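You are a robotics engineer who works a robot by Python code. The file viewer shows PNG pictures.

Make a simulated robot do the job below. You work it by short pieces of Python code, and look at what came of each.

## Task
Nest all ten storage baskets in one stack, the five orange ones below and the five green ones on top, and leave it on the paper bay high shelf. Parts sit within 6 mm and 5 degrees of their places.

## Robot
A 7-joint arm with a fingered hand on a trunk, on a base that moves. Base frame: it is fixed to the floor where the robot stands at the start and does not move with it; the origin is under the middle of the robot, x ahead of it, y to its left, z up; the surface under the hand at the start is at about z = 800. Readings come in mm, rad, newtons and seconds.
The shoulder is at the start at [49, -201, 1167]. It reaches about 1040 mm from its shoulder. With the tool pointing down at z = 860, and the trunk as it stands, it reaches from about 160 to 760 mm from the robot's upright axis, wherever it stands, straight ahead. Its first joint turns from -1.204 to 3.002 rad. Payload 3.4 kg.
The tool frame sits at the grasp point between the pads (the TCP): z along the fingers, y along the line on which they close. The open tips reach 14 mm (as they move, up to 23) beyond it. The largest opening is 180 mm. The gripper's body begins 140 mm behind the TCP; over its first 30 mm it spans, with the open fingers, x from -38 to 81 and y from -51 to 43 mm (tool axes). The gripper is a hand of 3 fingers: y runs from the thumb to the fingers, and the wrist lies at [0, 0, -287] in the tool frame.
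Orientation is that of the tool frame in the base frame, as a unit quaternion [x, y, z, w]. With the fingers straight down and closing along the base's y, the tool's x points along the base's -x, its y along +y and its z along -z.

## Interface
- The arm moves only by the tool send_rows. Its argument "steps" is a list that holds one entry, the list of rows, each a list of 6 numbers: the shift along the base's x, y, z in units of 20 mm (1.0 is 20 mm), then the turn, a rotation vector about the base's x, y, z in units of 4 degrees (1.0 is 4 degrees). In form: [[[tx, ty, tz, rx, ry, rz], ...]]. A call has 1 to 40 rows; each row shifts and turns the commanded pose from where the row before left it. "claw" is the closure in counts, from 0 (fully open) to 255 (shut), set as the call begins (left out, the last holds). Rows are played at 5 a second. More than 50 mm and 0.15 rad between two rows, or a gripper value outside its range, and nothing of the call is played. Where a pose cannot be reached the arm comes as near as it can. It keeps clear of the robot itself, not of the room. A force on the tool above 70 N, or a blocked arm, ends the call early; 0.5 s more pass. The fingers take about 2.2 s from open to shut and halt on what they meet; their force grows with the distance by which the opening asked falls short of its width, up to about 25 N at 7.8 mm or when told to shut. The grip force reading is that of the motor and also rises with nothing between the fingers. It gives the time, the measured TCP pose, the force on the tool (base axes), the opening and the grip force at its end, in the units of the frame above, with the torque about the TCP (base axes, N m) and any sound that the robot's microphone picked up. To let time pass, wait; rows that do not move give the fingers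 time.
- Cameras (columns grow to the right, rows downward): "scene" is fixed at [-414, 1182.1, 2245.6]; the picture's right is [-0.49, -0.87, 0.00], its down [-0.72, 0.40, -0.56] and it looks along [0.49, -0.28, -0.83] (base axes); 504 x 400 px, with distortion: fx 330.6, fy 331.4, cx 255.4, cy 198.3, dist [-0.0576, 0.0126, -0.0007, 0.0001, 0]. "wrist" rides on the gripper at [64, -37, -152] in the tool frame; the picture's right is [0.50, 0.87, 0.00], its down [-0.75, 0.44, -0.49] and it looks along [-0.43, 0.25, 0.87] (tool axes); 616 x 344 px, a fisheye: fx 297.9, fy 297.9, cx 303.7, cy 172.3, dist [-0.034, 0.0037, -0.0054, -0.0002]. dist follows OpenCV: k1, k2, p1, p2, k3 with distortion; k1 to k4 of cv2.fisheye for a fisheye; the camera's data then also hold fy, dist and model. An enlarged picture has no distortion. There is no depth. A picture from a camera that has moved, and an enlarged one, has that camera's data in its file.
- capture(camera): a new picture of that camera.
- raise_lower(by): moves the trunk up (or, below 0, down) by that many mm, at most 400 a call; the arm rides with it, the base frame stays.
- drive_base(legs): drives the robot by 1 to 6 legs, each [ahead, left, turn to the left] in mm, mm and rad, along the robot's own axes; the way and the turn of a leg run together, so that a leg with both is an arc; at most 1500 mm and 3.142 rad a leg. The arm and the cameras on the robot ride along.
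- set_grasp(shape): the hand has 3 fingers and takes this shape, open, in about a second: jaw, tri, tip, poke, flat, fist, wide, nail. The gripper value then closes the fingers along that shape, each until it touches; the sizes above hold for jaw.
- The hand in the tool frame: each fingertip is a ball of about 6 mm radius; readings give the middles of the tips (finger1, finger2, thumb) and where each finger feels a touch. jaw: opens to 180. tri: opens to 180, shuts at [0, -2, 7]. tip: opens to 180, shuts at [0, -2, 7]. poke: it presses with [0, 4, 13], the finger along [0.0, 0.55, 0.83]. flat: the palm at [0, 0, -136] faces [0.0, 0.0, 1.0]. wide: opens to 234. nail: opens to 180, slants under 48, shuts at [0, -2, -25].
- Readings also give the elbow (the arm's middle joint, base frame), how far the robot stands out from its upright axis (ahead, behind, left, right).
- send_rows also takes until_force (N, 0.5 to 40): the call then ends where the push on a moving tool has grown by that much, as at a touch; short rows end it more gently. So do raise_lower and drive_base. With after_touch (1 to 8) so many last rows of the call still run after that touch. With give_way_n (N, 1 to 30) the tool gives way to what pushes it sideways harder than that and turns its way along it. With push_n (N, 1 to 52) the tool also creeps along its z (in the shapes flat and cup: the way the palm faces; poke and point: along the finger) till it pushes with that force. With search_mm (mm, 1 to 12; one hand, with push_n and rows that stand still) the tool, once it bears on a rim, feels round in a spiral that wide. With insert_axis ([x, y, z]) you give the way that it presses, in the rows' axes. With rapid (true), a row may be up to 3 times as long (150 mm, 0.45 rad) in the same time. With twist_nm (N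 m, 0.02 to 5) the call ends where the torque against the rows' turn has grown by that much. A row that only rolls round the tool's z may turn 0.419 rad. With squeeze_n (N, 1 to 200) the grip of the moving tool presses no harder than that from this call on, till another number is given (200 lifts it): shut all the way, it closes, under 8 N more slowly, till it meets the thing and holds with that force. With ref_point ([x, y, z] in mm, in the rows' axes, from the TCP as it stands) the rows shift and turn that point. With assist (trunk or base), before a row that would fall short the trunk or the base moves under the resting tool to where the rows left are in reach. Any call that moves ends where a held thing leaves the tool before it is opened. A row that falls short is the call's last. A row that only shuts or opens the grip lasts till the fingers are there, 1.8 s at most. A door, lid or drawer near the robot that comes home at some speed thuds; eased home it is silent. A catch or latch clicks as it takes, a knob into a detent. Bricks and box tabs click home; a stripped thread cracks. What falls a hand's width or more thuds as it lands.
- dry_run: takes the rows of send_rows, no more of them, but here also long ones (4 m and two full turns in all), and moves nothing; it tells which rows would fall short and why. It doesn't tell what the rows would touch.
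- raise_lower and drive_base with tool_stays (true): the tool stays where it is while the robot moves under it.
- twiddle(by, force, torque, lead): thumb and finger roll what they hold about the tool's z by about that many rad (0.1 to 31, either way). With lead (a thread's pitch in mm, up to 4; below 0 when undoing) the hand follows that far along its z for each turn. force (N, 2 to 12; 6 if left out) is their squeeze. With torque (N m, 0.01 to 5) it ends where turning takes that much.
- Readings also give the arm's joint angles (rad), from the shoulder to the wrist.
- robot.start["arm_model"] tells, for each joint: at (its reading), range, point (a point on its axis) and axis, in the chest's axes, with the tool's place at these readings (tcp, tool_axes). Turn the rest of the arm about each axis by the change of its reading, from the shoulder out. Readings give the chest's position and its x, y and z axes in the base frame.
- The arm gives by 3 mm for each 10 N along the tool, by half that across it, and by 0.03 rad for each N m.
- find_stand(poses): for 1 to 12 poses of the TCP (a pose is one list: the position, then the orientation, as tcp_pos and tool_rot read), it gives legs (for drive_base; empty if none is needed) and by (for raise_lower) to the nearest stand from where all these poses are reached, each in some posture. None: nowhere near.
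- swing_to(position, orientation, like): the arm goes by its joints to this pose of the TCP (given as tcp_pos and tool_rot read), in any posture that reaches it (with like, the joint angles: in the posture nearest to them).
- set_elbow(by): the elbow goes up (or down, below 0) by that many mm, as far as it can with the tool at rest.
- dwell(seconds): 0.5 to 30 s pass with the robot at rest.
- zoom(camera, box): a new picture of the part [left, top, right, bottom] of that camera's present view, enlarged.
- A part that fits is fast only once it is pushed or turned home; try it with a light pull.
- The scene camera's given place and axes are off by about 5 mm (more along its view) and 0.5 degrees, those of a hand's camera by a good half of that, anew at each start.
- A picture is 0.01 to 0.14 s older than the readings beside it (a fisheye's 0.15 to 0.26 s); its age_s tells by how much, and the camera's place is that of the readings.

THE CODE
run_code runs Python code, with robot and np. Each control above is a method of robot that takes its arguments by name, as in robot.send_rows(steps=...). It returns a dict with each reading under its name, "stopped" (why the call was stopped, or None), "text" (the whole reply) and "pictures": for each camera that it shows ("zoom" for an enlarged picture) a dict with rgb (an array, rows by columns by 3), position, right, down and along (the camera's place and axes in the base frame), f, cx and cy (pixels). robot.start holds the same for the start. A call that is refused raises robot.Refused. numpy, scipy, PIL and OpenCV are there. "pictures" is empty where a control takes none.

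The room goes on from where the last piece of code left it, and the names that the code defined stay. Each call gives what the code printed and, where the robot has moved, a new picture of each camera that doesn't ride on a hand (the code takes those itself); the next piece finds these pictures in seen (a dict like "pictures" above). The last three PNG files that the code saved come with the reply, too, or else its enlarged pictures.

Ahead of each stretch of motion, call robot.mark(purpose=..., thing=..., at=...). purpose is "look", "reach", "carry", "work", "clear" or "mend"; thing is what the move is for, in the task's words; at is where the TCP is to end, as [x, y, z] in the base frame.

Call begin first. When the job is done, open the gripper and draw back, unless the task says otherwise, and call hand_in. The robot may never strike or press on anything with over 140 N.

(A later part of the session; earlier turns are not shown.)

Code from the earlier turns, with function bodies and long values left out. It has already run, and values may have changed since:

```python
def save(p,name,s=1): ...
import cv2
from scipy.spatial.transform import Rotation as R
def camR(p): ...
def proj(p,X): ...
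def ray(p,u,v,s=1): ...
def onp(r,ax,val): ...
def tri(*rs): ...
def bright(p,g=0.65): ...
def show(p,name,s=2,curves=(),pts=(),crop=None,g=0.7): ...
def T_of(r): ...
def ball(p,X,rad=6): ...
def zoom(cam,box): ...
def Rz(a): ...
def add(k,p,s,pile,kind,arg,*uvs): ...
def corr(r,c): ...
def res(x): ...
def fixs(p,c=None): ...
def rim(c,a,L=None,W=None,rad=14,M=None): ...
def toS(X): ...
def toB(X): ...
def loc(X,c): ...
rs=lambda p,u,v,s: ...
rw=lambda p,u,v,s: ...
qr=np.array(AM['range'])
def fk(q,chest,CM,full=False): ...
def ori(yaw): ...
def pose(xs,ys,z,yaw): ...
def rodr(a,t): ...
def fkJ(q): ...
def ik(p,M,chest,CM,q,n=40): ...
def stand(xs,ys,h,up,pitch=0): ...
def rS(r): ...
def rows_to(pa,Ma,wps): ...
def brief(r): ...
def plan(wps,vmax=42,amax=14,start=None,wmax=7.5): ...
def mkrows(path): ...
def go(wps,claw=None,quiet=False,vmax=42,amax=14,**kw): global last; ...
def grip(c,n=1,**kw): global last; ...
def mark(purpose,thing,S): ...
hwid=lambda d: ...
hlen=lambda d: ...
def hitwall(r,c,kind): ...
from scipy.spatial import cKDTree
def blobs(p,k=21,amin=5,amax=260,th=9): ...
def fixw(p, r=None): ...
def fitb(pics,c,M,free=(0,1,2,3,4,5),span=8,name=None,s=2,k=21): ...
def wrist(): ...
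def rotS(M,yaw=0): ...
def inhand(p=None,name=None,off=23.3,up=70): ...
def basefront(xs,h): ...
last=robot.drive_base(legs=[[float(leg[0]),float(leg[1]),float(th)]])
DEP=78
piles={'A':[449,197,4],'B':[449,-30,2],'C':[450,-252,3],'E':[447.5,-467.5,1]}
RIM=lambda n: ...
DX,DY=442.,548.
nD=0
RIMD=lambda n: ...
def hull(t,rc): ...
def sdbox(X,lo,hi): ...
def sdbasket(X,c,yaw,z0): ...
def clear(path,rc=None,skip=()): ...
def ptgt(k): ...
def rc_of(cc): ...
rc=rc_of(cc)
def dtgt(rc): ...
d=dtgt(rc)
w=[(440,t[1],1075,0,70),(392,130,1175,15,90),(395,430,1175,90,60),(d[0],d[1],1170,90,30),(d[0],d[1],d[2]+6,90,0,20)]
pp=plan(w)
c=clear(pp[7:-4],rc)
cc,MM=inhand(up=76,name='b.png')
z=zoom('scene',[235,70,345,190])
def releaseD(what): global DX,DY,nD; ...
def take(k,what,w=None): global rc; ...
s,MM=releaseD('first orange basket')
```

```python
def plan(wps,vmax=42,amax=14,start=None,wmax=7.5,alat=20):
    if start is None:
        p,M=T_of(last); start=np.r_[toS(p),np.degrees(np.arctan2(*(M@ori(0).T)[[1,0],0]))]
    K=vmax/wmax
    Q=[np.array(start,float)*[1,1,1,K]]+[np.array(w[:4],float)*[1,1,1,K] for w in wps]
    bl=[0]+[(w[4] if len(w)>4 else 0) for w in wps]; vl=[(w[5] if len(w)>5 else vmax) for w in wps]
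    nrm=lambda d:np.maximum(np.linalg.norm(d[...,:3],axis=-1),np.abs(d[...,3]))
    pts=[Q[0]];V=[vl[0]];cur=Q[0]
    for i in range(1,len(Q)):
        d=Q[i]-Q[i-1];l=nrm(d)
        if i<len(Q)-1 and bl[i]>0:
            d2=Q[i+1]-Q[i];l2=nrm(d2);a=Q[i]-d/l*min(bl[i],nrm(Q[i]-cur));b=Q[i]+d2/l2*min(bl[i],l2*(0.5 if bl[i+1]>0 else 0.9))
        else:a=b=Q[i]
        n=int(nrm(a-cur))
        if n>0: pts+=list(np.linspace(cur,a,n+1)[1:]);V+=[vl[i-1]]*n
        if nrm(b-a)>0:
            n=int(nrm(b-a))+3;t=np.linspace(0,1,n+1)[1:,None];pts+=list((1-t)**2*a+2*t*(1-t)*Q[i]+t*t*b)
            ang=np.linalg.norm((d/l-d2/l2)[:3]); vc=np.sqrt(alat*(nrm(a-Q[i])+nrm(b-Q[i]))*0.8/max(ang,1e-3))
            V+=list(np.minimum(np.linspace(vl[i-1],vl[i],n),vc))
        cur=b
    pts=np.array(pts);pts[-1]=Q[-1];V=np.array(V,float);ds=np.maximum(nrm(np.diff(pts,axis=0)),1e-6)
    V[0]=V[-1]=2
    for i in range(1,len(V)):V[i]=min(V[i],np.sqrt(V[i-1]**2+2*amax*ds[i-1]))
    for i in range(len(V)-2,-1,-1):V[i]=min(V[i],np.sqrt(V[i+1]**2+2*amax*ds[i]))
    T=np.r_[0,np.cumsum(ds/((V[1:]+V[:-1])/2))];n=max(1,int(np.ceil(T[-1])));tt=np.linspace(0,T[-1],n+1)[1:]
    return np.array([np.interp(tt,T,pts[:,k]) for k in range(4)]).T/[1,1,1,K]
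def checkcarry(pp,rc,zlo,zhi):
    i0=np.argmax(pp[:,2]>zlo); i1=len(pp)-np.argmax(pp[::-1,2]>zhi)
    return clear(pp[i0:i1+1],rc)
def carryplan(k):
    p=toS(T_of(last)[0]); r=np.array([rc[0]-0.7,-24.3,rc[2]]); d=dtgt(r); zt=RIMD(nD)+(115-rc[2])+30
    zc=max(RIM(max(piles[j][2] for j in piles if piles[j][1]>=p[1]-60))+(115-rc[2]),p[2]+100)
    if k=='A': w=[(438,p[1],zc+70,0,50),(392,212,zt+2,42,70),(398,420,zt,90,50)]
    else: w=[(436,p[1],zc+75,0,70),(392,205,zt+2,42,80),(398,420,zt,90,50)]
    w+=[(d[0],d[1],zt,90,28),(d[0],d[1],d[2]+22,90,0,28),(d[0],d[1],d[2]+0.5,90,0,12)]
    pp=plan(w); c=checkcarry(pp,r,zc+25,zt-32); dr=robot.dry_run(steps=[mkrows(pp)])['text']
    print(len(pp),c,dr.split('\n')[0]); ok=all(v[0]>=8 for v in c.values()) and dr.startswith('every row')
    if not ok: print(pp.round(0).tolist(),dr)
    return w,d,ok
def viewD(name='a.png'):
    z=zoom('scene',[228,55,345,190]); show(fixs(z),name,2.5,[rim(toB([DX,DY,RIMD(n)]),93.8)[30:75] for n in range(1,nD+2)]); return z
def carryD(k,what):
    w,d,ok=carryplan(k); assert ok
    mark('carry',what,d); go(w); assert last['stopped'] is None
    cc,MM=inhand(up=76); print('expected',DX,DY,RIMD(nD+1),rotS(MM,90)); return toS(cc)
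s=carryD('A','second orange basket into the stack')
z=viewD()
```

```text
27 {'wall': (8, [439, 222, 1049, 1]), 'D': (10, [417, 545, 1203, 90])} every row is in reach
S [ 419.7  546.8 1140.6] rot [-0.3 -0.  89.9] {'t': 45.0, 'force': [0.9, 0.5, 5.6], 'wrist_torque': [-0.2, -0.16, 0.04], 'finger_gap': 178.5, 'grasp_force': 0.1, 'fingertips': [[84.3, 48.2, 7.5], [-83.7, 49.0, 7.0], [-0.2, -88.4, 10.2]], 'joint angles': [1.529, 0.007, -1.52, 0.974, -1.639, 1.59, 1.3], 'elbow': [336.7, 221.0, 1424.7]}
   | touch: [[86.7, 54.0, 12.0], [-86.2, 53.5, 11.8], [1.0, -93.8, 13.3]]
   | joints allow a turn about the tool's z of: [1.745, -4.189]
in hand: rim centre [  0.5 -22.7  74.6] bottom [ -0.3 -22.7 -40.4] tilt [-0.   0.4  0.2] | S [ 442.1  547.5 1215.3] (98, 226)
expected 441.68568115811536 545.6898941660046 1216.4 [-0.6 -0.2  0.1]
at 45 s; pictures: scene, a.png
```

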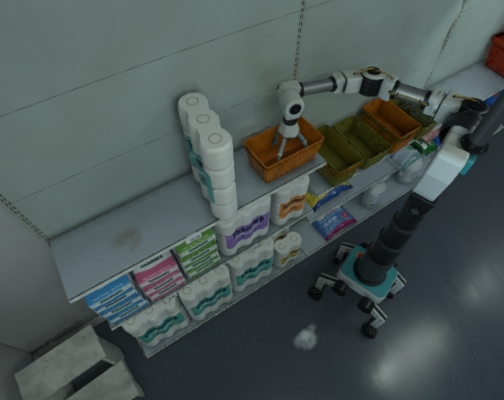

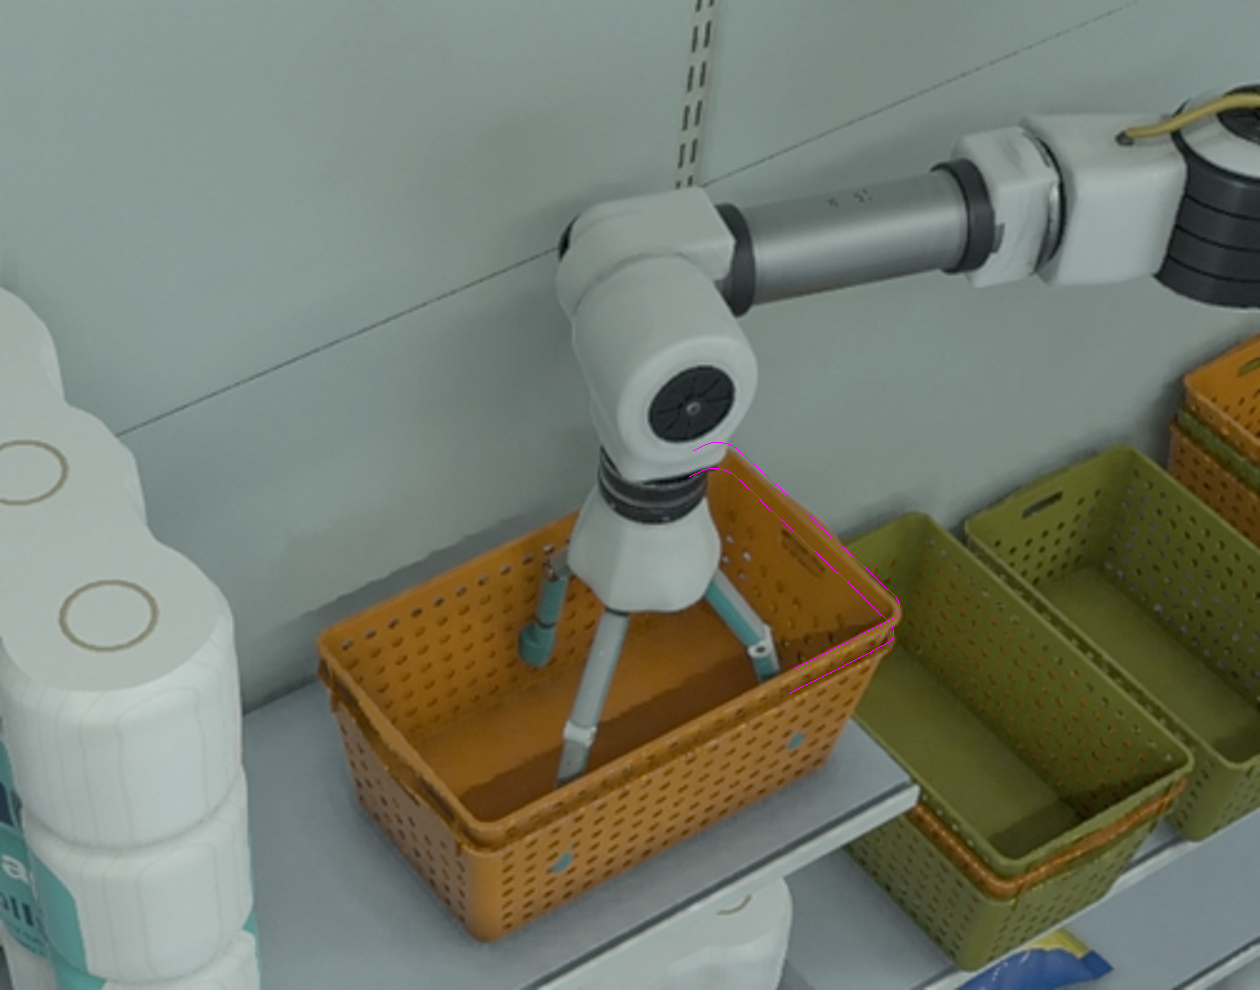

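```python
s,MM=releaseD('second orange basket')
take('A','green basket on the left pile')
def carryP(k,to,what):
    p=toS(T_of(last)[0]); r=np.array([rc[0],-24.5,min(rc[2],76.5)]); x,y,n=piles[to]
    d=tuple(np.array([x-0.5,y,RIM(n+1)])-r)+(0,); zc=RIM(max(piles[k][2],n))+115-r[2]; zt=zc+32
    w=[(440,p[1],zt,0,30),(d[0]-5,d[1],zt,0,30),(d[0]-1,d[1],d[2]+22,0,0,28),(d[0],d[1],d[2]+0.5,0,0,12)]
    pp=plan(w); c=checkcarry(pp,r,zc-20,zc+5); dr=robot.dry_run(steps=[mkrows(pp)])['text']; print(len(pp),c,dr.split('\n')[0])
    assert all(v[0]>=6 for j,v in c.items() if j!='wall') and dr.startswith('every row')
    mark('carry',what,d); go(w); assert last['stopped'] is None
    cc,MM=inhand(up=76); print('expected',x,y,RIM(n+1),rotS(MM))
carryP('A','B','green basket aside onto the middle pile')
z=zoom('scene',[290,85,400,195]); show(fixs(z),'a.png',2.5)
```

```text
S [ 419.2  545.3 1136.9] rot [ 0.3  0.  90.1] {'t': 45.8, 'force': [0.3, -0.5, 0.6], 'wrist_torque': [0.01, -0.02, 0.0], 'finger_gap': 135.0, 'grasp_force': 0.1, 'fingertips': [[64.1, 36.9, 7.0], [-65.0, 36.9, 6.7], [-0.2, -73.1, 6.3]], 'joint angles': [1.524, 0.01, -1.52, 0.979, -1.637, 1.585, 1.3], 'elbow': [336.5, 217.5, 1423.9]}
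   | mean force: [0.0, -0.08, 2.1]
   | joints allow a turn about the tool's z of: [1.745, -4.189]
in hand: rim centre [  1.3 -20.8  79.3] bottom [  0.  -21.5 -35.6] tilt [-0.3  0.6  0. ] | S [ 440.2  546.4 1216.2] (98, 229)
stack 2 rim z 1216.2 expected 1216.4 rot [-0.5 -0.2  0.1]
24 {'A': (9, [450, 221, 880, 0]), 'D': (13, [419, 545, 1146, 90])}
every row is in reach
S [447.5 221.9 882.6] rot [-0.1  0.5  0.1] {'t': 51.1, 'force': [-0.3, 0.9, -0.3], 'wrist_torque': [0.0, -0.01, 0.04], 'finger_gap': 128.7, 'grasp_force': 0.1, 'fingertips': [[60.1, 35.3, 6.8], [-59.8, 35.3, 7.1], [0.2, -70.2, 7.8]], 'joint angles': [1.143, 0.731, -1.625, 1.464, -1.864, 1.213, 2.7], 'elbow': [340.6, -63.9, 1307.0]}
   | joints allow a turn about the tool's z of: [0.349, -5.585]
S [447.4 221.6 882.8] rot [-0.2  0.5 -0. ] {'t': 52.5, 'force': [0.2, 1.2, 2.6], 'wrist_torque': [-0.19, 0.07, -0.03], 'finger_gap': 179.1, 'grasp_force': 0.0, 'fingertips': [[83.0, 45.6, 7.8], [-82.9, 44.8, 7.2], [-0.2, -92.2, 9.2]], 'joint angles': [1.143, 0.731, -1.625, 1.466, -1.866, 1.215, 2.702], 'elbow': [340.6, -63.9, 1307.0]}
   | mean force: [-0.04, 0.45, 0.88]
   | touch: [[85.4, 51.1, 13.3], [-84.6, 51.0, 13.1], [-0.3, -96.8, 13.3]]
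   | joints allow a turn about the tool's z of: [0.349, -5.585]
in hand: rim centre [  0.6 -26.7  74.1] bottom [  1.  -26.8 -40.9] tilt [-0.  -0.2 -0.1] | S [448.6 195.2 957. ] (100, 227)
expected rim 957.8
18 {'wall': (2, [445, -7, 965, 0]), 'A': (10, [442, 222, 982, 0]), 'B': (11, [445, -7, 956, 0])} every row is in reach
S [449.4  -6.9 861.1] rot [ 0.  -0.1  0.1] {'t': 56.6, 'force': [0.1, -0.2, 2.3], 'wrist_torque': [-0.3, 0.14, 0.0], 'finger_gap': 178.5, 'grasp_force': 0.0, 'fingertips': [[83.0, 47.7, 6.6], [-83.7, 48.7, 7.5], [0.2, -90.4, 9.1]], 'joint angles': [1.052, 1.175, -1.656, 1.536, -1.785, 1.007, 2.339], 'elbow': [271.0, -214.2, 1349.2]}
   | touch: [[86.3, 54.0, 12.6], [-85.3, 54.2, 12.8], [-0.7, -94.7, 12.9]]
   | joints allow a turn about the tool's z of: [0.698, -5.236]
in hand: rim centre [  1.2 -24.5  74.3] bottom [  0.5 -24.8 -40.7] tilt [-0.2  0.4  0. ] | S [450.5 -31.4 935.4] (92, 227)
expected 449.8 -31.5 936.4 [-0.2  0.2  0.1]
at 57 s; pictures: scene, a.png
```

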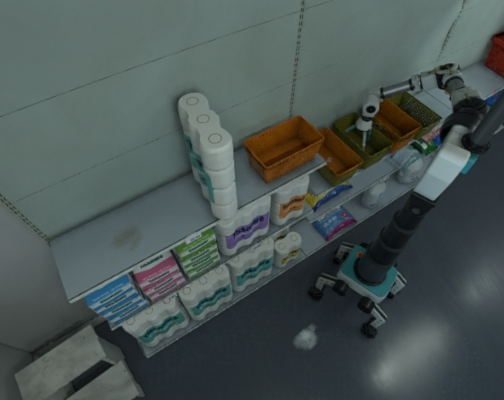

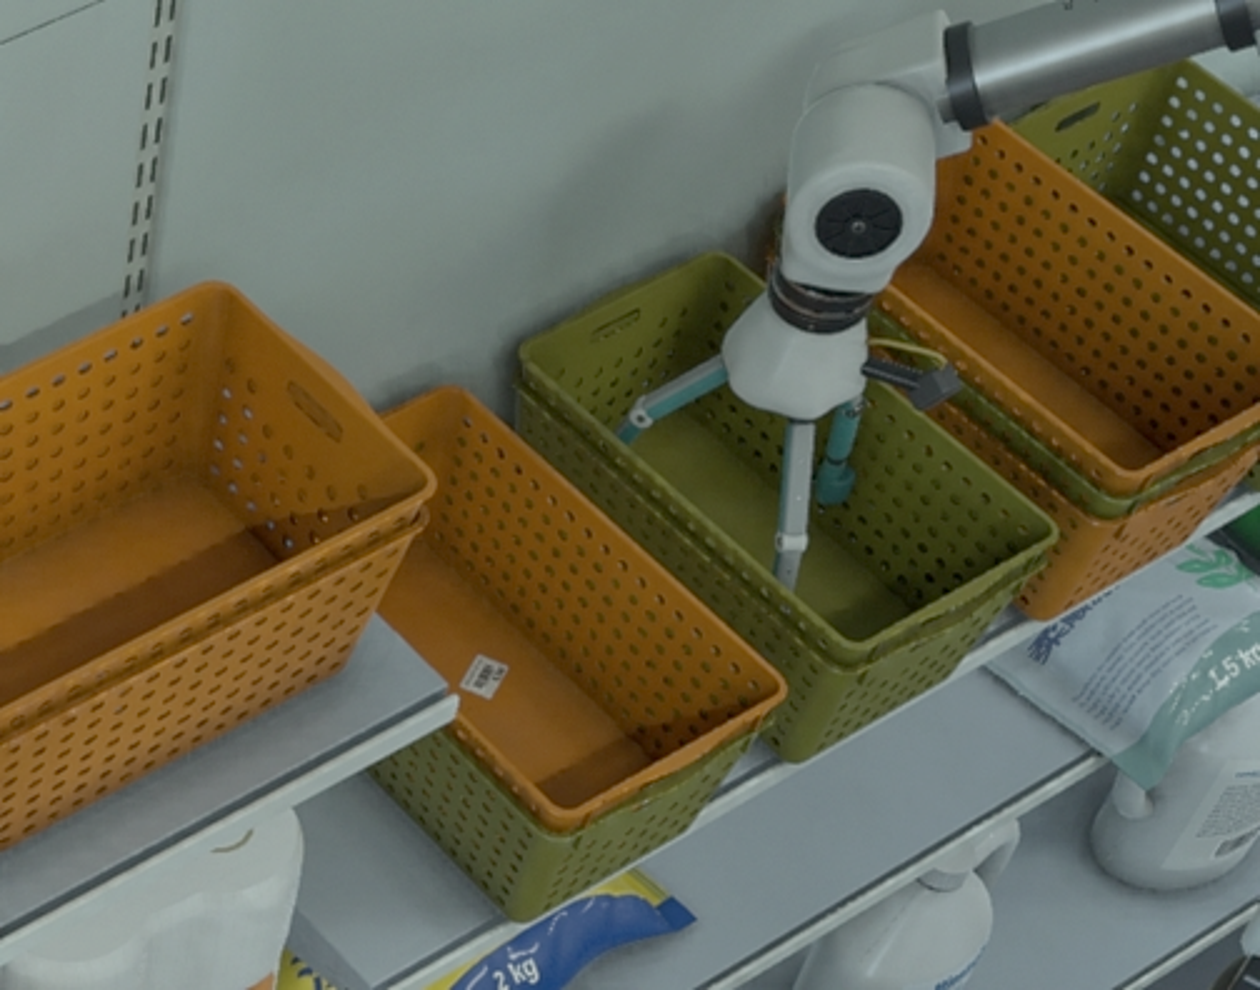

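```python
def releaseP(k,what):
    p=toS(T_of(last)[0]); mark('clear',what,(p[0],p[1],RIM(piles[k][2]+1)+45))
    grip(75); piles[k][2]+=1
    cc,MM=inhand(up=76); s=toS(cc); piles[k][:2]=[s[0],s[1]]; print('pile',k,piles[k],s[2].round(1),rotS(MM))
def takeP(frm,k,what):
    p=toS(T_of(last)[0]); t=ptgt(k); zt=RIM(max(piles[frm][2],piles[k][2]))+50
    take(k,what,[(p[0],p[1],zt,0,45),(t[0],t[1],zt,0,45),t+(0,34)])
releaseP('B','green basket set aside')
takeP('B','A','orange basket on the left pile')
rc[2]=min(rc[2],76)
w,d,ok=carryplan('A')
```

```text
S [449.2  -8.1 860.6] rot [ 0.2 -0.2 -0. ] {'t': 57.4, 'force': [-0.9, 0.8, 0.0], 'wrist_torque': [0.01, -0.01, 0.03], 'finger_gap': 131.7, 'grasp_force': 0.7, 'fingertips': [[63.6, 37.0, 6.9], [-63.7, 37.0, 6.6], [-0.2, -70.8, 7.2]], 'joint angles': [1.049, 1.178, -1.656, 1.538, -1.784, 0.998, 2.337], 'elbow': [270.8, -213.7, 1348.7]}
   | mean force: [-0.15, 0.17, 0.85]
   | joints allow a turn about the tool's z of: [0.698, -5.236]
in hand: rim centre [  0.6 -23.5  75. ] bottom [ -0.6 -24.3 -40. ] tilt [-0.4  0.6  0.1] | S [449.4 -31.9 935.5] (95, 227)
pile B [np.float64(449.4136894855093), np.float64(-31.887954341775178), 2] 935.5 [-0.2  0.3  0.1]
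15 {'A': (9, [449, 220, 858, 0]), 'B': (11, [449, -8, 870, 0])}
every row is in reach
S [448.  221.7 858.3] rot [-0.2 -0.  -0. ] {'t': 61.0, 'force': [-0.1, -0.4, -0.1], 'wrist_torque': [0.02, 0.01, 0.01], 'finger_gap': 126.5, 'grasp_force': 0.1, 'fingertips': [[61.3, 35.0, 6.8], [-61.5, 34.3, 7.4], [-0.3, -70.1, 7.0]], 'joint angles': [1.112, 0.712, -1.635, 1.424, -1.887, 1.171, 2.695], 'elbow': [338.7, -58.8, 1298.8]}
   | joints allow a turn about the tool's z of: [0.349, -5.585]
S [447.7 221.1 859.6] rot [-0.5 -0.   0.1] {'t': 62.4, 'force': [-0.1, 1.4, 1.4], 'wrist_torque': [-0.09, -0.06, -0.03], 'finger_gap': 179.9, 'grasp_force': 0.0, 'fingertips': [[82.1, 45.2, 7.8], [-82.0, 45.3, 8.5], [0.4, -91.9, 8.6]], 'joint angles': [1.114, 0.71, -1.637, 1.424, -1.888, 1.176, 2.697], 'elbow': [342.8, -58.2, 1295.7]}
   | mean force: [0.33, 0.42, 1.08]
   | touch: [[84.6, 51.1, 13.4], [-85.0, 51.0, 12.7], [0.1, -97.3, 13.3]]
   | joints allow a turn about the tool's z of: [0.349, -5.585]
in hand: rim centre [  1.6 -26.3  74.9] bottom [  1.  -25.7 -40.1] tilt [ 0.3  0.3 -0.1] | S [449.4 195.4 934.7] (104, 226)
expected rim 936.4
28 {'wall': (8, [439, 221, 1006, 1]), 'D': (14, [416, 546, 1254, 90])} every row is in reach
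at 62 s; pictures: scene
```

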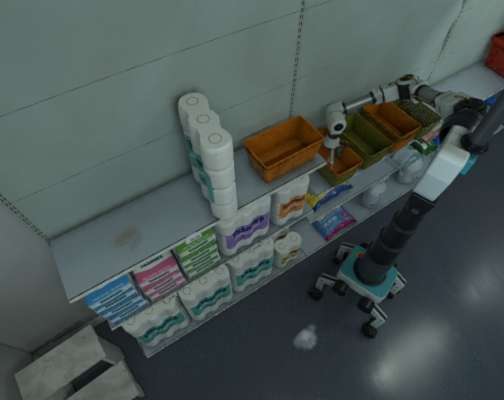

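```python
def docarry(w,d,what):
    mark('carry',what,d); go(w); assert last['stopped'] is None
    cc,MM=inhand(up=76); print('expected',round(DX,1),round(DY,1),RIMD(nD+1),rotS(MM,90)); s=toS(cc)
    return abs(s[2]-RIMD(nD+1))<4 and np.abs(rotS(MM,90)).max()<2
def viewD(name='a.png'):
    z=zoom('scene',[228,55,345,190]); show(fixs(z),name,2.2); return z
print(docarry(w,d,'third orange basket into the stack')); z=viewD()
```

```text
S [ 416.  545. 1163.] rot [-0.   0.1 90.1] {'t': 68.5, 'force': [1.8, -0.4, 1.5], 'wrist_torque': [-0.07, -0.16, 0.03], 'finger_gap': 178.6, 'grasp_force': 0.0, 'fingertips': [[83.9, 48.3, 6.5], [-83.2, 48.5, 6.5], [0.1, -88.9, 9.3]], 'joint angles': [1.592, 0.01, -1.56, 0.983, -1.559, 1.593, 1.307], 'elbow': [338.9, 217.4, 1443.7]}
   | touch: [[85.5, 54.5, 12.1], [-85.7, 54.0, 12.3], [0.4, -95.5, 13.2]]
   | joints allow a turn about the tool's z of: [1.571, -4.189]
in hand: rim centre [  0.2 -24.4  74.1] bottom [ -0.1 -23.3 -40.9] tilt [ 0.6  0.2 -0.2] | S [ 440.5  545.4 1237.1] (128, 227)
expected 440.2 546.4 1237.8 [-0.3  0.6 -0.1]
True
at 69 s; pictures: scene, a.png
```

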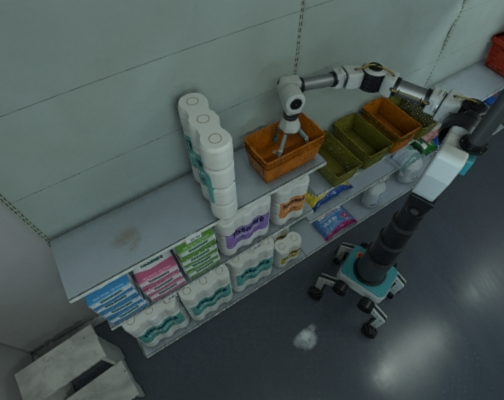

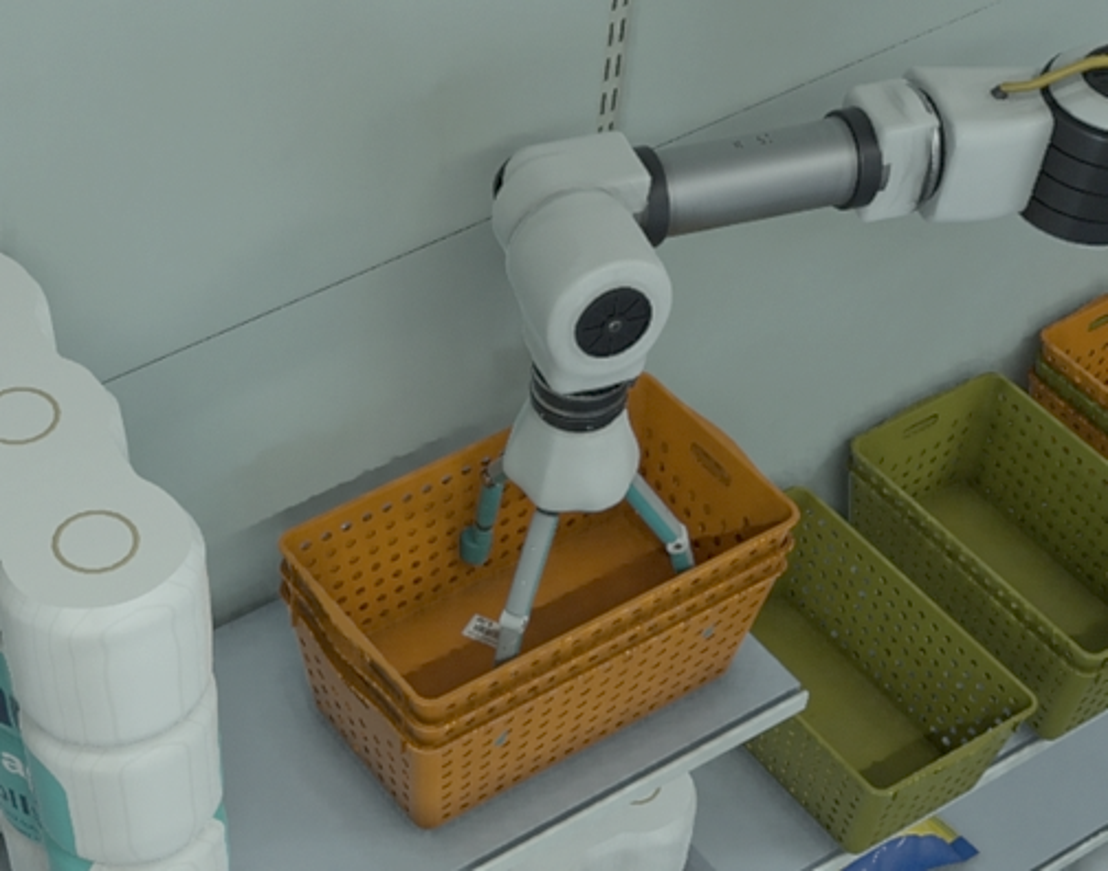

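```python
s,MM=releaseD('third orange basket')
take('C','orange basket on the right pile')
rc[2]=min(rc[2],76)-0.5
w,d,ok=carryplan('C')
if ok:
    print(docarry(w,d,'fourth orange basket into the stack')); z=viewD()
```

```text
S [ 415.8  544.9 1162.5] rot [ 0.5  0.3 89.9] {'t': 69.3, 'force': [0.6, -0.3, 0.2], 'wrist_torque': [-0.03, -0.04, -0.02], 'finger_gap': 133.6, 'grasp_force': 0.1, 'fingertips': [[65.5, 37.2, 7.4], [-63.8, 37.7, 6.4], [-0.4, -72.6, 7.6]], 'joint angles': [1.59, 0.012, -1.559, 0.981, -1.557, 1.592, 1.306], 'elbow': [341.3, 217.6, 1443.5]}
   | mean force: [-0.08, 0.2, 0.1]
   | joints allow a turn about the tool's z of: [1.571, -4.189]
in hand: rim centre [  1.  -24.3  75.2] bottom [ -0.  -25.4 -39.8] tilt [-0.6  0.5  0.1] | S [ 440.7  545.7 1237.5] (126, 227)
stack 3 rim z 1237.5 expected 1237.8 rot [-0.4 -0.1  0. ]
30 {'C': (9, [450, -228, 880, 0]), 'D': (10, [416, 545, 1172, 90])}
every row is in reach
S [ 453.  -226.8  880.2] rot [ 0.  -0.1 -0. ] {'t': 76.7, 'force': [0.0, -0.5, 0.5], 'wrist_torque': [0.0, 0.02, 0.0], 'finger_gap': 128.1, 'grasp_force': 0.1, 'fingertips': [[59.9, 34.9, 7.3], [-61.3, 34.5, 7.8], [0.2, -69.9, 6.2]], 'joint angles': [1.112, 1.456, -1.829, 1.316, -1.426, 0.866, 1.723], 'elbow': [200.1, -284.3, 1400.7]}
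   | joints allow a turn about the tool's z of: [1.222, -4.712]
S [ 453.1 -228.   881.1] rot [-0.1 -0.1 -0. ] {'t': 78.1, 'force': [-0.2, -0.7, 1.3], 'wrist_torque': [0.03, -0.01, -0.01], 'finger_gap': 179.8, 'grasp_force': 0.0, 'fingertips': [[81.5, 45.9, 7.9], [-82.1, 44.5, 8.4], [0.1, -90.9, 9.3]], 'joint angles': [1.114, 1.456, -1.829, 1.316, -1.431, 0.867, 1.726], 'elbow': [200.1, -284.3, 1400.7]}
   | mean force: [-0.18, 0.23, 1.08]
   | touch: [[85.6, 51.3, 12.4], [-84.5, 50.5, 13.1], [0.0, -97.1, 13.5]]
   | joints allow a turn about the tool's z of: [1.222, -4.712]
in hand: rim centre [ -3.5 -26.   75.2] bottom [ -4.1 -25.9 -39.8] tilt [ 0.1  0.3 -0. ] | S [ 449.4 -253.9  956.3] (121, 226)
expected rim 957.8
33 {'wall': (14, [438, -221, 1030, 1]), 'D': (10, [416, 550, 1251, 90])} every row is in reach
S [ 413.3  549.4 1184.3] rot [-0.3  0.1 90. ] {'t': 85.3, 'force': [0.2, 0.3, -1.2], 'wrist_torque': [-0.04, -0.02, 0.03], 'finger_gap': 178.8, 'grasp_force': 0.2, 'fingertips': [[84.5, 48.4, 7.4], [-84.1, 48.8, 7.6], [0.5, -89.3, 10.5]], 'joint angles': [1.637, -0.003, -1.569, 0.969, -1.522, 1.613, 1.309], 'elbow': [337.4, 221.3, 1459.1]}
   | touch: [[86.2, 53.7, 12.3], [-87.1, 53.9, 11.6], [-0.5, -93.7, 12.0]]
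   | joints allow a turn about the tool's z of: [1.745, -4.189]
in hand: rim centre [ -5.  -24.8  75.1] bottom [ -5.4 -24.1 -39.9] tilt [ 0.3  0.2 -0.1] | S [ 438.   544.7 1259.4] (130, 227)
expected 440.7 545.7 1259.2 [-0.4  0.3 -0.1]
True
at 85 s; pictures: scene, a.png
```

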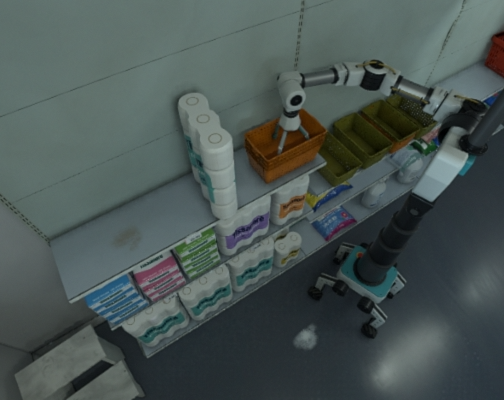

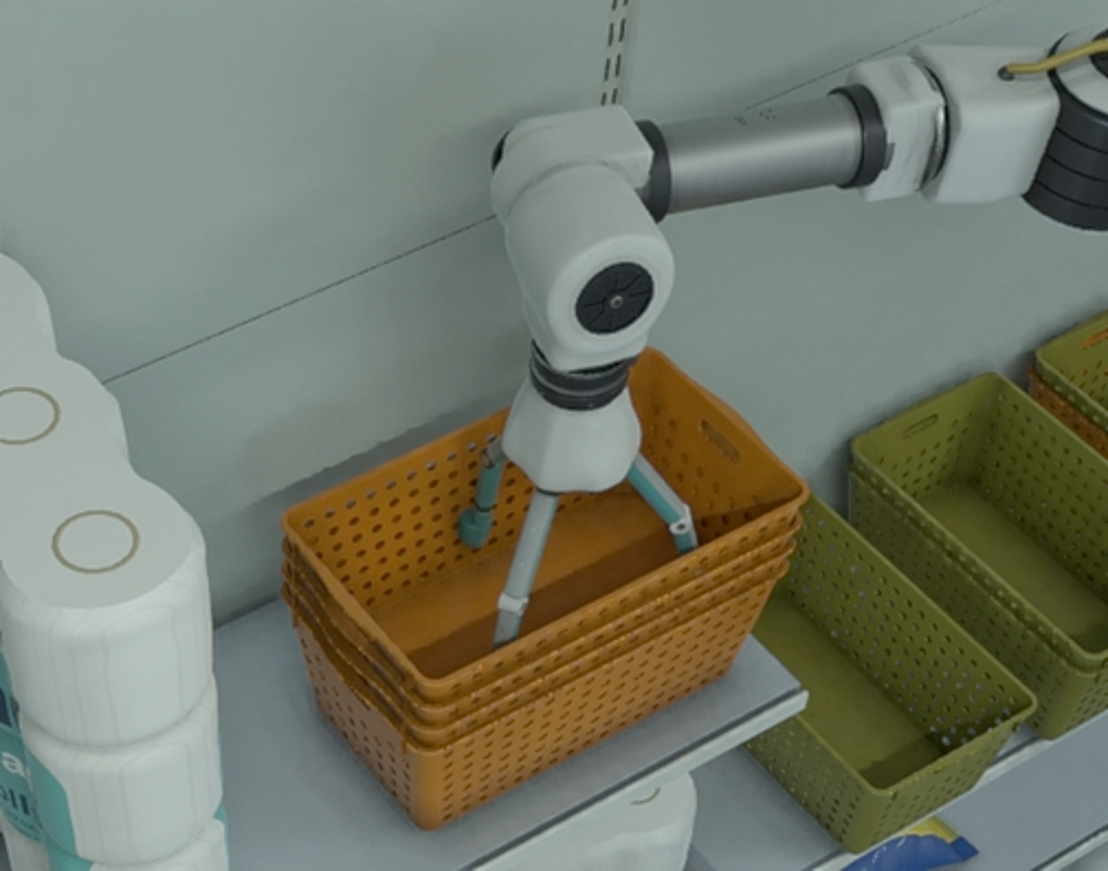

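```python
cmd=toS(T_of(last)[0])
def mkrows(path):
    p,M=T_of(last); E=M@ori(0).T; y0=np.degrees(np.arctan2(E[1,0],E[0,0])); err=R.from_matrix(ori(y0).T@M).as_rotvec()
    n=len(path); off=cmd-toS(p); fade=lambda i:min(1,max(0,(n*0.7-i)/(n*0.4)))
    return rows_to(toB(cmd),M,[(toB(a[:3]+off*fade(i)),ori(a[3])@R.from_rotvec(err*max(0,1-(i+1)/min(n,4))).as_matrix()) for i,a in enumerate(path)])
def go(wps,claw=None,quiet=False,vmax=42,amax=14,**kw):
    global last,cmd
    rows=mkrows(plan(wps,vmax,amax)); assert len(rows)<=40,len(rows)
    if claw is not None: kw['claw']=claw
    last=robot.send_rows(steps=[rows],**kw)
    cmd=cmd+toS(np.sum(rows,axis=0)[:3]*20) if last['stopped'] is None else toS(T_of(last)[0])
    brief(last); print('   cmd',cmd.round(1))
    return last
def releaseD(what):
    global nD
    p=toS(T_of(last)[0]); mark('clear',what,(p[0],p[1],RIMD(nD+1)+50))
    grip(75); nD+=1
    cc,MM=inhand(up=76); s=toS(cc)
    print('stack',nD,'rim',s.round(1),'expected',RIMD(nD),'rot',rotS(MM,90))
    return s,MM
DX,DY=440.7,546.0
s,MM=releaseD('fourth orange basket')
take('C','green basket on the right pile')
carryP('C','B','green basket aside onto the middle pile')
z=zoom('scene',[310,75,440,195]); show(fixs(z),'a.png',2.2)
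```

```text
S [ 413.1  549.3 1184.8] rot [-0.3  0.1 89.9] {'t': 86.9, 'force': [0.6, -0.4, 0.4], 'wrist_torque': [-0.02, -0.04, 0.0], 'finger_gap': 128.2, 'grasp_force': 0.0, 'fingertips': [[60.9, 35.5, 7.4], [-61.2, 34.7, 6.1], [0.4, -70.3, 8.3]], 'joint angles': [1.635, -0.002, -1.569, 0.97, -1.522, 1.613, 1.311], 'elbow': [334.8, 222.2, 1458.5]}
   | mean force: [0.3, 0.02, 0.21]
   | joints allow a turn about the tool's z of: [1.745, -4.189]
in hand: rim centre [ -4.3 -24.6  74.1] bottom [ -4.1 -24.9 -40.9] tilt [-0.2 -0.1  0. ] | S [ 437.6  545.3 1259. ] (131, 227)
stack 4 rim [ 437.6  545.3 1259. ] expected 1259.2 rot [-0.1 -0.2 -0.1]
31 {'C': (9, [449, -229, 858, 0]), 'D': (7, [413, 549, 1194, 90])}
every row is in reach
S [ 451.6 -227.3  857.1] rot [0.1 0.  0.1] {'t': 94.3, 'force': [0.7, -0.1, 0.5], 'wrist_torque': [-0.01, 0.02, -0.02], 'finger_gap': 126.1, 'grasp_force': 0.0, 'fingertips': [[60.9, 35.5, 7.4], [-61.2, 34.7, 6.1], [0.2, -70.0, 7.1]], 'joint angles': [1.141, 1.421, -1.923, 1.278, -1.381, 0.81, 1.7], 'elbow': [210.0, -274.2, 1391.0]}
   | joints allow a turn about the tool's z of: [1.222, -4.538]
   cmd [ 449.4 -228.9  858.4]
S [ 450.8 -227.8  858.9] rot [-0.3 -0.1  0.1] {'t': 95.7, 'force': [0.3, 1.3, 3.2], 'wrist_torque': [-0.16, -0.05, -0.02], 'finger_gap': 179.8, 'grasp_force': 0.1, 'fingertips': [[82.8, 44.9, 7.9], [-82.4, 45.3, 8.0], [0.5, -92.4, 8.7]], 'joint angles': [1.145, 1.419, -1.923, 1.279, -1.389, 0.813, 1.709], 'elbow': [210.1, -273.4, 1391.0]}
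   | mean force: [0.06, 0.41, 1.05]
   | touch: [[85.1, 51.2, 12.7], [-85.1, 50.5, 12.2], [0.3, -96.5, 12.5]]
   | joints allow a turn about the tool's z of: [1.222, -4.538]
in hand: rim centre [ -2.6 -25.8  76.5] bottom [ -3.3 -25.7 -38.5] tilt [ 0.1  0.4 -0.1] | S [ 448.1 -253.2  935.5] (95, 226)
expected rim 936.4
18 {'wall': (3, [448, -7, 972, 0]), 'B': (10, [448, -7, 972, 0]), 'C': (11, [443, -228, 961, 0])} every row is in reach
S [451.8  -6.  881.8] rot [ 0.3  0.1 -0.1] {'t': 99.8, 'force': [-0.9, -1.0, 0.2], 'wrist_torque': [-0.12, 0.12, -0.02], 'finger_gap': 179.2, 'grasp_force': 0.1, 'fingertips': [[83.4, 47.7, 7.5], [-83.2, 47.9, 7.3], [0.1, -88.5, 9.3]], 'joint angles': [1.234, 1.189, -1.843, 1.564, -1.714, 0.99, 2.342], 'elbow': [277.2, -215.0, 1371.2]}
   | touch: [[86.3, 53.2, 11.9], [-85.8, 53.6, 12.0], [0.0, -94.2, 14.3]]
   | joints allow a turn about the tool's z of: [0.698, -5.236]
   cmd [451.5  -7.4 881.8]
in hand: rim centre [ -1.2 -25.1  76.4] bottom [ -1.6 -24.3 -38.6] tilt [0.4 0.2 0.1] | S [450.7 -31.5 958.1] (104, 225)
expected 449.4136894855093 -31.887954341775178 957.8 [ 0.7  0.3 -0. ]
at 100 s; pictures: scene, a.png
```

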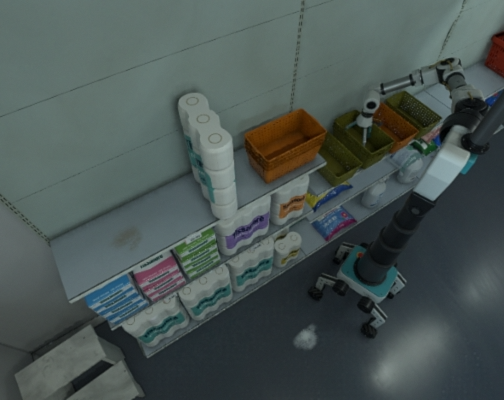

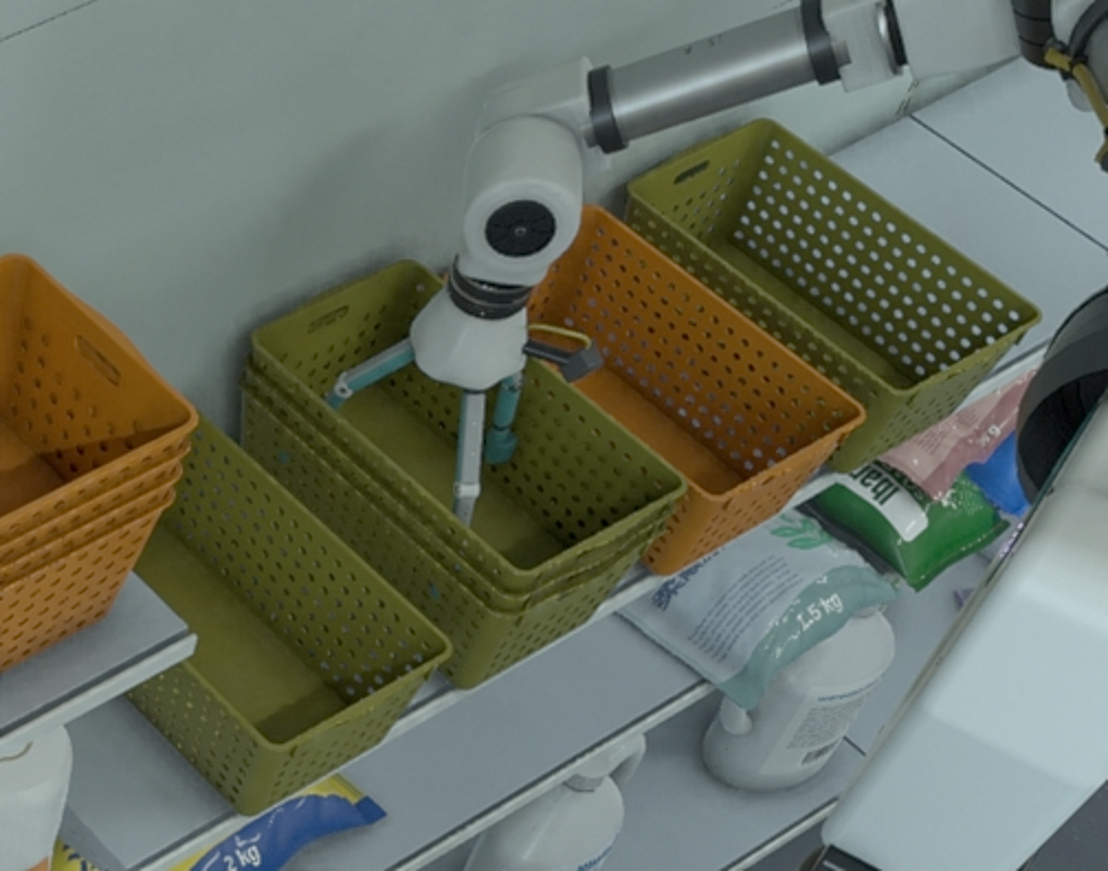

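```python
DX,DY=439.7,546.0
releaseP('B','green basket set aside')
takeP('B','C','last orange basket')
rc[2]=min(rc[2],76)-0.5
w,d,ok=carryplan('C')
if ok:
    print(docarry(w,d,'fifth orange basket into the stack')); z=viewD()
```

```text
S [451.8  -6.4 881.6] rot [ 0.4  0.4 -0. ] {'t': 101.3, 'force': [0.6, -0.6, 0.4], 'wrist_torque': [-0.01, -0.01, -0.02], 'finger_gap': 127.2, 'grasp_force': 0.1, 'fingertips': [[59.7, 35.1, 6.7], [-59.8, 34.5, 7.2], [-0.3, -68.7, 7.2]], 'joint angles': [1.234, 1.189, -1.843, 1.562, -1.709, 0.99, 2.335], 'elbow': [277.2, -215.0, 1371.2]}
   | mean force: [-0.05, 0.01, 0.0]
   | joints allow a turn about the tool's z of: [0.698, -5.236]
in hand: rim centre [ -3.4 -23.9  75.2] bottom [ -3.2 -25.2 -39.8] tilt [-0.6 -0.1  0.1] | S [448.8 -30.9 956.6] (103, 226)
pile B [np.float64(448.81057412404647), np.float64(-30.884429893518245), 3] 956.6 [-0.2  0.2  0.1]
17 {'B': (10, [452, -6, 890, 0]), 'C': (9, [448, -228, 837, 0])}
every row is in reach
S [ 449.4 -228.   836.9] rot [ 0.1 -0.1 -0. ] {'t': 105.3, 'force': [-0.1, 0.0, -0.2], 'wrist_torque': [0.01, 0.0, 0.02], 'finger_gap': 127.2, 'grasp_force': 0.1, 'fingertips': [[59.7, 35.1, 6.7], [-61.4, 35.0, 6.5], [-0.2, -69.5, 6.5]], 'joint angles': [1.112, 1.389, -1.95, 1.244, -1.344, 0.757, 1.681], 'elbow': [217.4, -269.8, 1383.0]}
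   | joints allow a turn about the tool's z of: [1.396, -4.538]
   cmd [ 448.1 -228.2  837. ]
S [ 449.3 -227.9  837.1] rot [ 0.  -0.1 -0. ] {'t': 106.7, 'force': [-0.4, 0.0, 1.3], 'wrist_torque': [0.1, -0.02, 0.0], 'finger_gap': 179.5, 'grasp_force': 0.0, 'fingertips': [[82.0, 44.7, 7.9], [-81.9, 45.0, 8.3], [0.2, -91.4, 8.8]], 'joint angles': [1.112, 1.389, -1.95, 1.246, -1.347, 0.757, 1.686], 'elbow': [217.4, -269.8, 1383.0]}
   | mean force: [0.08, 0.37, 0.9]
   | touch: [[84.6, 50.7, 13.0], [-84.8, 51.0, 13.6], [-0.6, -97.3, 12.8]]
   | joints allow a turn about the tool's z of: [1.396, -4.538]
in hand: rim centre [ -0.5 -27.   77.4] bottom [ -1.4 -27.7 -37.6] tilt [-0.3  0.4 -0.1] | S [ 448.6 -254.9  914.5] (111, 227)
expected rim 915.0
35 {'wall': (11, [439, -226, 1024, 0]), 'D': (10, [415, 547, 1270, 90])} every row is in reach
S [ 415.7  548.5 1205.6] rot [ 0.  -0.3 90.3] {'t': 114.2, 'force': [-0.5, 0.2, -0.5], 'wrist_torque': [-0.01, -0.12, 0.0], 'finger_gap': 178.7, 'grasp_force': 0.1, 'fingertips': [[84.2, 48.2, 6.6], [-84.1, 49.7, 6.4], [-0.5, -89.1, 9.9]], 'joint angles': [1.674, 0.002, -1.574, 0.969, -1.491, 1.623, 1.3], 'elbow': [336.8, 218.4, 1473.4]}
   | touch: [[87.6, 53.4, 12.4], [-86.8, 54.3, 12.6], [-0.5, -95.1, 13.1]]
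   | joints allow a turn about the tool's z of: [1.745, -4.189]
   cmd [ 415.4  547.2 1205.6]
in hand: rim centre [ -1.  -23.8  75. ] bottom [ -1.7 -23.4 -40. ] tilt [ 0.2  0.4 -0.1] | S [ 439.3  547.4 1280.7] (127, 227)
expected 439.7 546.0 1280.6 [-0.2  0.   0.1]
True
at 114 s; pictures: scene, a.png
```

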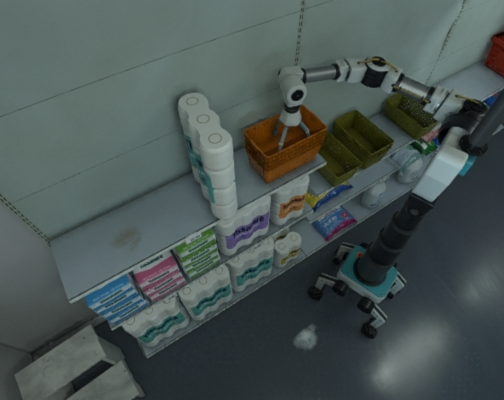

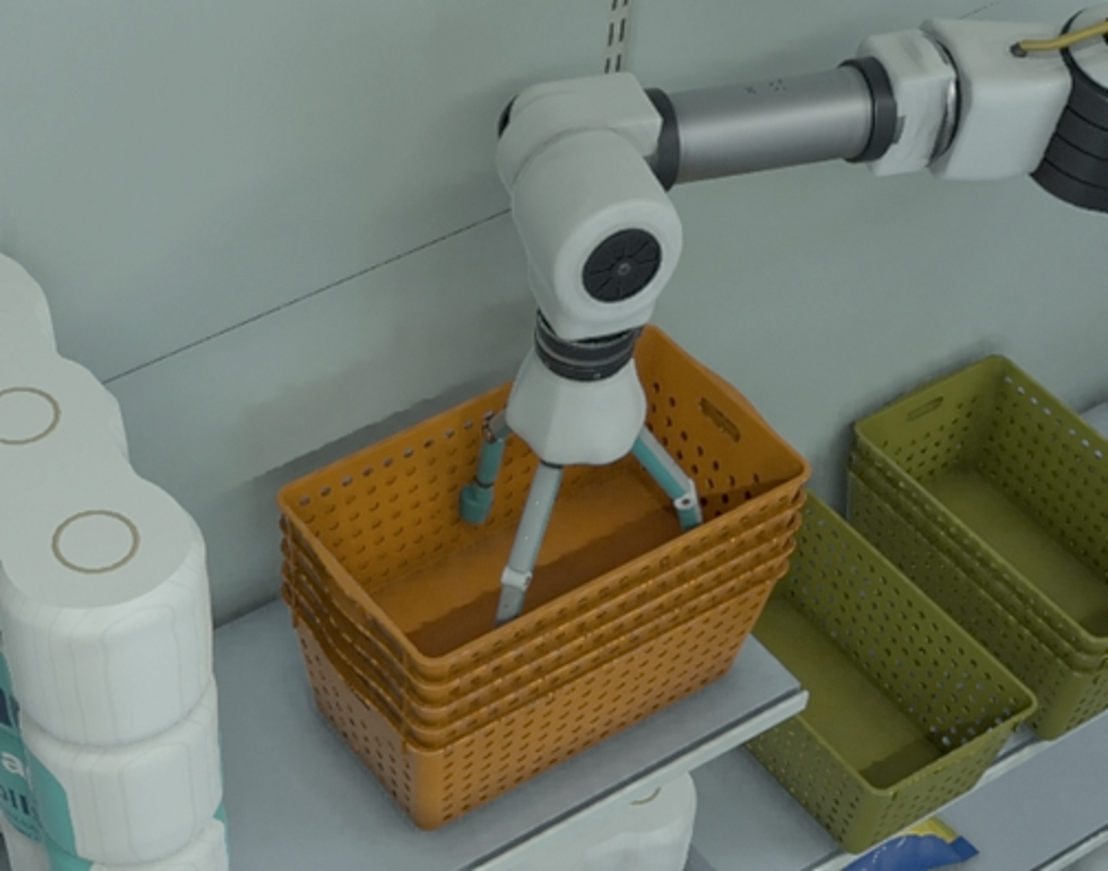

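```python
def armclear(pp,r):
    q=np.array(last['joint angles']);ch=np.array(last['chest position']);CM=np.array(last['chest axes']).T;best=(1e9,)
    for t in pp:
        p=CM.T@(toB(t[:3])-ch);M=CM.T@ori(t[3])
        for it in range(6):
            a,MM,J,ps=fkJ(q);e=np.r_[(p-a)/300,cv2.Rodrigues(M@MM.T)[0].ravel()];q=np.clip(q+J.T@np.linalg.solve(J@J.T+1e-4*np.eye(6),e),qr[:,0],qr[:,1])
        ps=toS(ch+ps@CM.T);X=hull(t,r)
        A=np.vstack([np.linspace(ps[i],ps[j],15) for i,j in((0,1),(1,3),(3,5))]);dd=cKDTree(A).query(X)[0].min()
        if dd<best[0]:best=(round(dd),t.round(0).tolist(),ps[3].round(0).tolist())
    return best
def carryplan(k):
    p=toS(T_of(last)[0]); r=np.array([rc[0]-0.5,-24.3,rc[2]]); d=dtgt(r); zt=RIMD(nD)+(115-rc[2])+30
    zc=max(RIM(max(piles[j][2] for j in piles if piles[j][1]>=p[1]-60))+(115-rc[2]),p[2]+100)
    if k=='A': w=[(438,p[1],zc+70,0,50),(392,212,zt+2,42,70),(398,420,zt,90,50)]
    elif k=='E': w=[(432,p[1],zc+30,0,70),(392,205,zt+2,42,80),(398,420,zt,90,50)]
    else: w=[(434,p[1],zc+75,0,70),(392,205,zt+2,42,80),(398,420,zt,90,50)]
    w+=[(d[0],d[1],zt,90,28),(d[0],d[1],d[2]+22,90,0,28),(d[0],d[1],d[2]+0.3,90,0,12)]
    pp=plan(w); c=checkcarry(pp,r,p[2]+125,zt-32); ac=armclear(pp,r); print(len(pp),c,'arm',ac)
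    dr=robot.dry_run(steps=[mkrows(pp)])['text']; print(dr.split('\n')[0]); ok=all(v[0]>=8 for v in c.values()) and dr.startswith('every row') and ac[0]>100
    if not ok: print(pp.round(0).tolist(),dr)
    return w,d,ok
DX,DY=440.2,545.8
s,MM=releaseD('fifth orange basket')
take('E','green basket set aside at the right')
rc[2]=min(rc[2],76)-0.5
w,d,ok=carryplan('E')
```

```text
S [ 415.6  548.6 1205.5] rot [ 0.   0.  90.2] {'t': 115.0, 'force': [-0.2, -0.1, -0.3], 'wrist_torque': [-0.04, 0.01, 0.05], 'finger_gap': 134.9, 'grasp_force': 0.0, 'fingertips': [[65.0, 37.0, 7.4], [-64.1, 36.8, 7.2], [0.1, -72.8, 5.7]], 'joint angles': [1.674, -0.002, -1.574, 0.963, -1.489, 1.625, 1.299], 'elbow': [332.3, 222.9, 1471.4]}
   | mean force: [0.08, -0.06, 0.0]
   | joints allow a turn about the tool's z of: [1.745, -4.189]
in hand: rim centre [ -1.2 -22.9  74.2] bottom [ -1.5 -23.  -40.8] tilt [-0.1  0.1  0.1] | S [ 438.4  547.4 1279.7] (125, 227)
stack 5 rim [ 438.4  547.4 1279.7] expected 1280.6 rot [-0.1 -0.1  0.2]
37 {'E': (9, [448, -444, 837, 0]), 'D': (10, [416, 549, 1214, 90])}
every row is in reach
S [ 446.5 -441.2  837.2] rot [ 0.5  0.  -0. ] {'t': 124.0, 'force': [0.3, 0.9, -0.4], 'wrist_torque': [0.04, -0.02, 0.02], 'finger_gap': 127.9, 'grasp_force': 0.0, 'fingertips': [[60.6, 34.8, 8.3], [-60.1, 34.0, 8.2], [-0.1, -69.0, 6.9]], 'joint angles': [0.878, 1.302, -2.119, 0.592, -0.457, 0.85, 0.798], 'elbow': [217.1, -258.6, 1341.3]}
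   | joints allow a turn about the tool's z of: [2.269, -3.84]
   cmd [ 447.5 -443.5  837. ]
S [ 446.5 -441.3  837.1] rot [ 0.3 -0.1 -0.2] {'t': 125.4, 'force': [-0.7, 0.4, 0.8], 'wrist_torque': [-0.11, -0.05, -0.07], 'finger_gap': 177.9, 'grasp_force': 0.1, 'fingertips': [[82.9, 44.7, 7.8], [-82.6, 45.2, 7.8], [0.1, -91.4, 9.9]], 'joint angles': [0.878, 1.3, -2.119, 0.59, -0.457, 0.848, 0.799], 'elbow': [217.1, -258.6, 1341.3]}
   | mean force: [-0.01, -0.09, 0.55]
   | touch: [[85.4, 51.6, 13.0], [-84.5, 51.1, 12.6], [-0.5, -97.0, 12.1]]
   | joints allow a turn about the tool's z of: [2.269, -3.84]
in hand: rim centre [  1.5 -25.2  77.5] bottom [  0.6 -26.  -37.5] tilt [-0.4  0.4 -0.1] | S [ 447.8 -467.   914.4] (105, 225)
expected rim 915.0
39 {'wall': (12, [435, -439, 984, 0]), 'D': (10, [416, 545, 1291, 90])} arm (136, [394.0, 193.0, 1340.0, 43.0], [335.0, -138.0, 1507.0])
every row is in reach
at 125 s; pictures: scene
```

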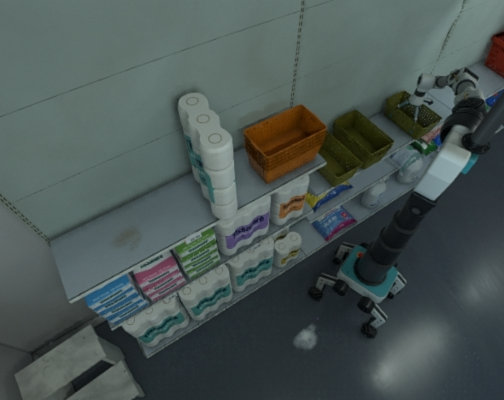

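```python
assert ok
print(docarry(w,d,'first green basket into the stack')); z=viewD()
```

```text
S [ 414.7  546.4 1226.7] rot [-0.4 -0.1 90.1] {'t': 134.6, 'force': [0.6, 0.5, -1.2], 'wrist_torque': [0.03, 0.02, -0.04], 'finger_gap': 178.9, 'grasp_force': 0.0, 'fingertips': [[84.8, 48.3, 8.8], [-84.2, 47.7, 8.3], [-0.3, -89.7, 9.9]], 'joint angles': [1.73, 0.002, -1.618, 0.97, -1.422, 1.623, 1.3], 'elbow': [333.0, 219.0, 1492.1]}
   | touch: [[85.4, 54.6, 12.7], [-86.5, 53.3, 11.9], [0.1, -93.9, 12.9]]
   | joints allow a turn about the tool's z of: [1.745, -4.189]
   cmd [ 415.9  544.8 1226.8]
in hand: rim centre [ -0.4 -23.9  76.1] bottom [ -0.5 -23.8 -38.9] tilt [0.1 0.  0.1] | S [ 438.2  546.2 1302.9] (127, 227)
expected 440.2 545.8 1302.0 [-0.2 -0.3  0.2]
True
at 135 s; pictures: scene, a.png
```

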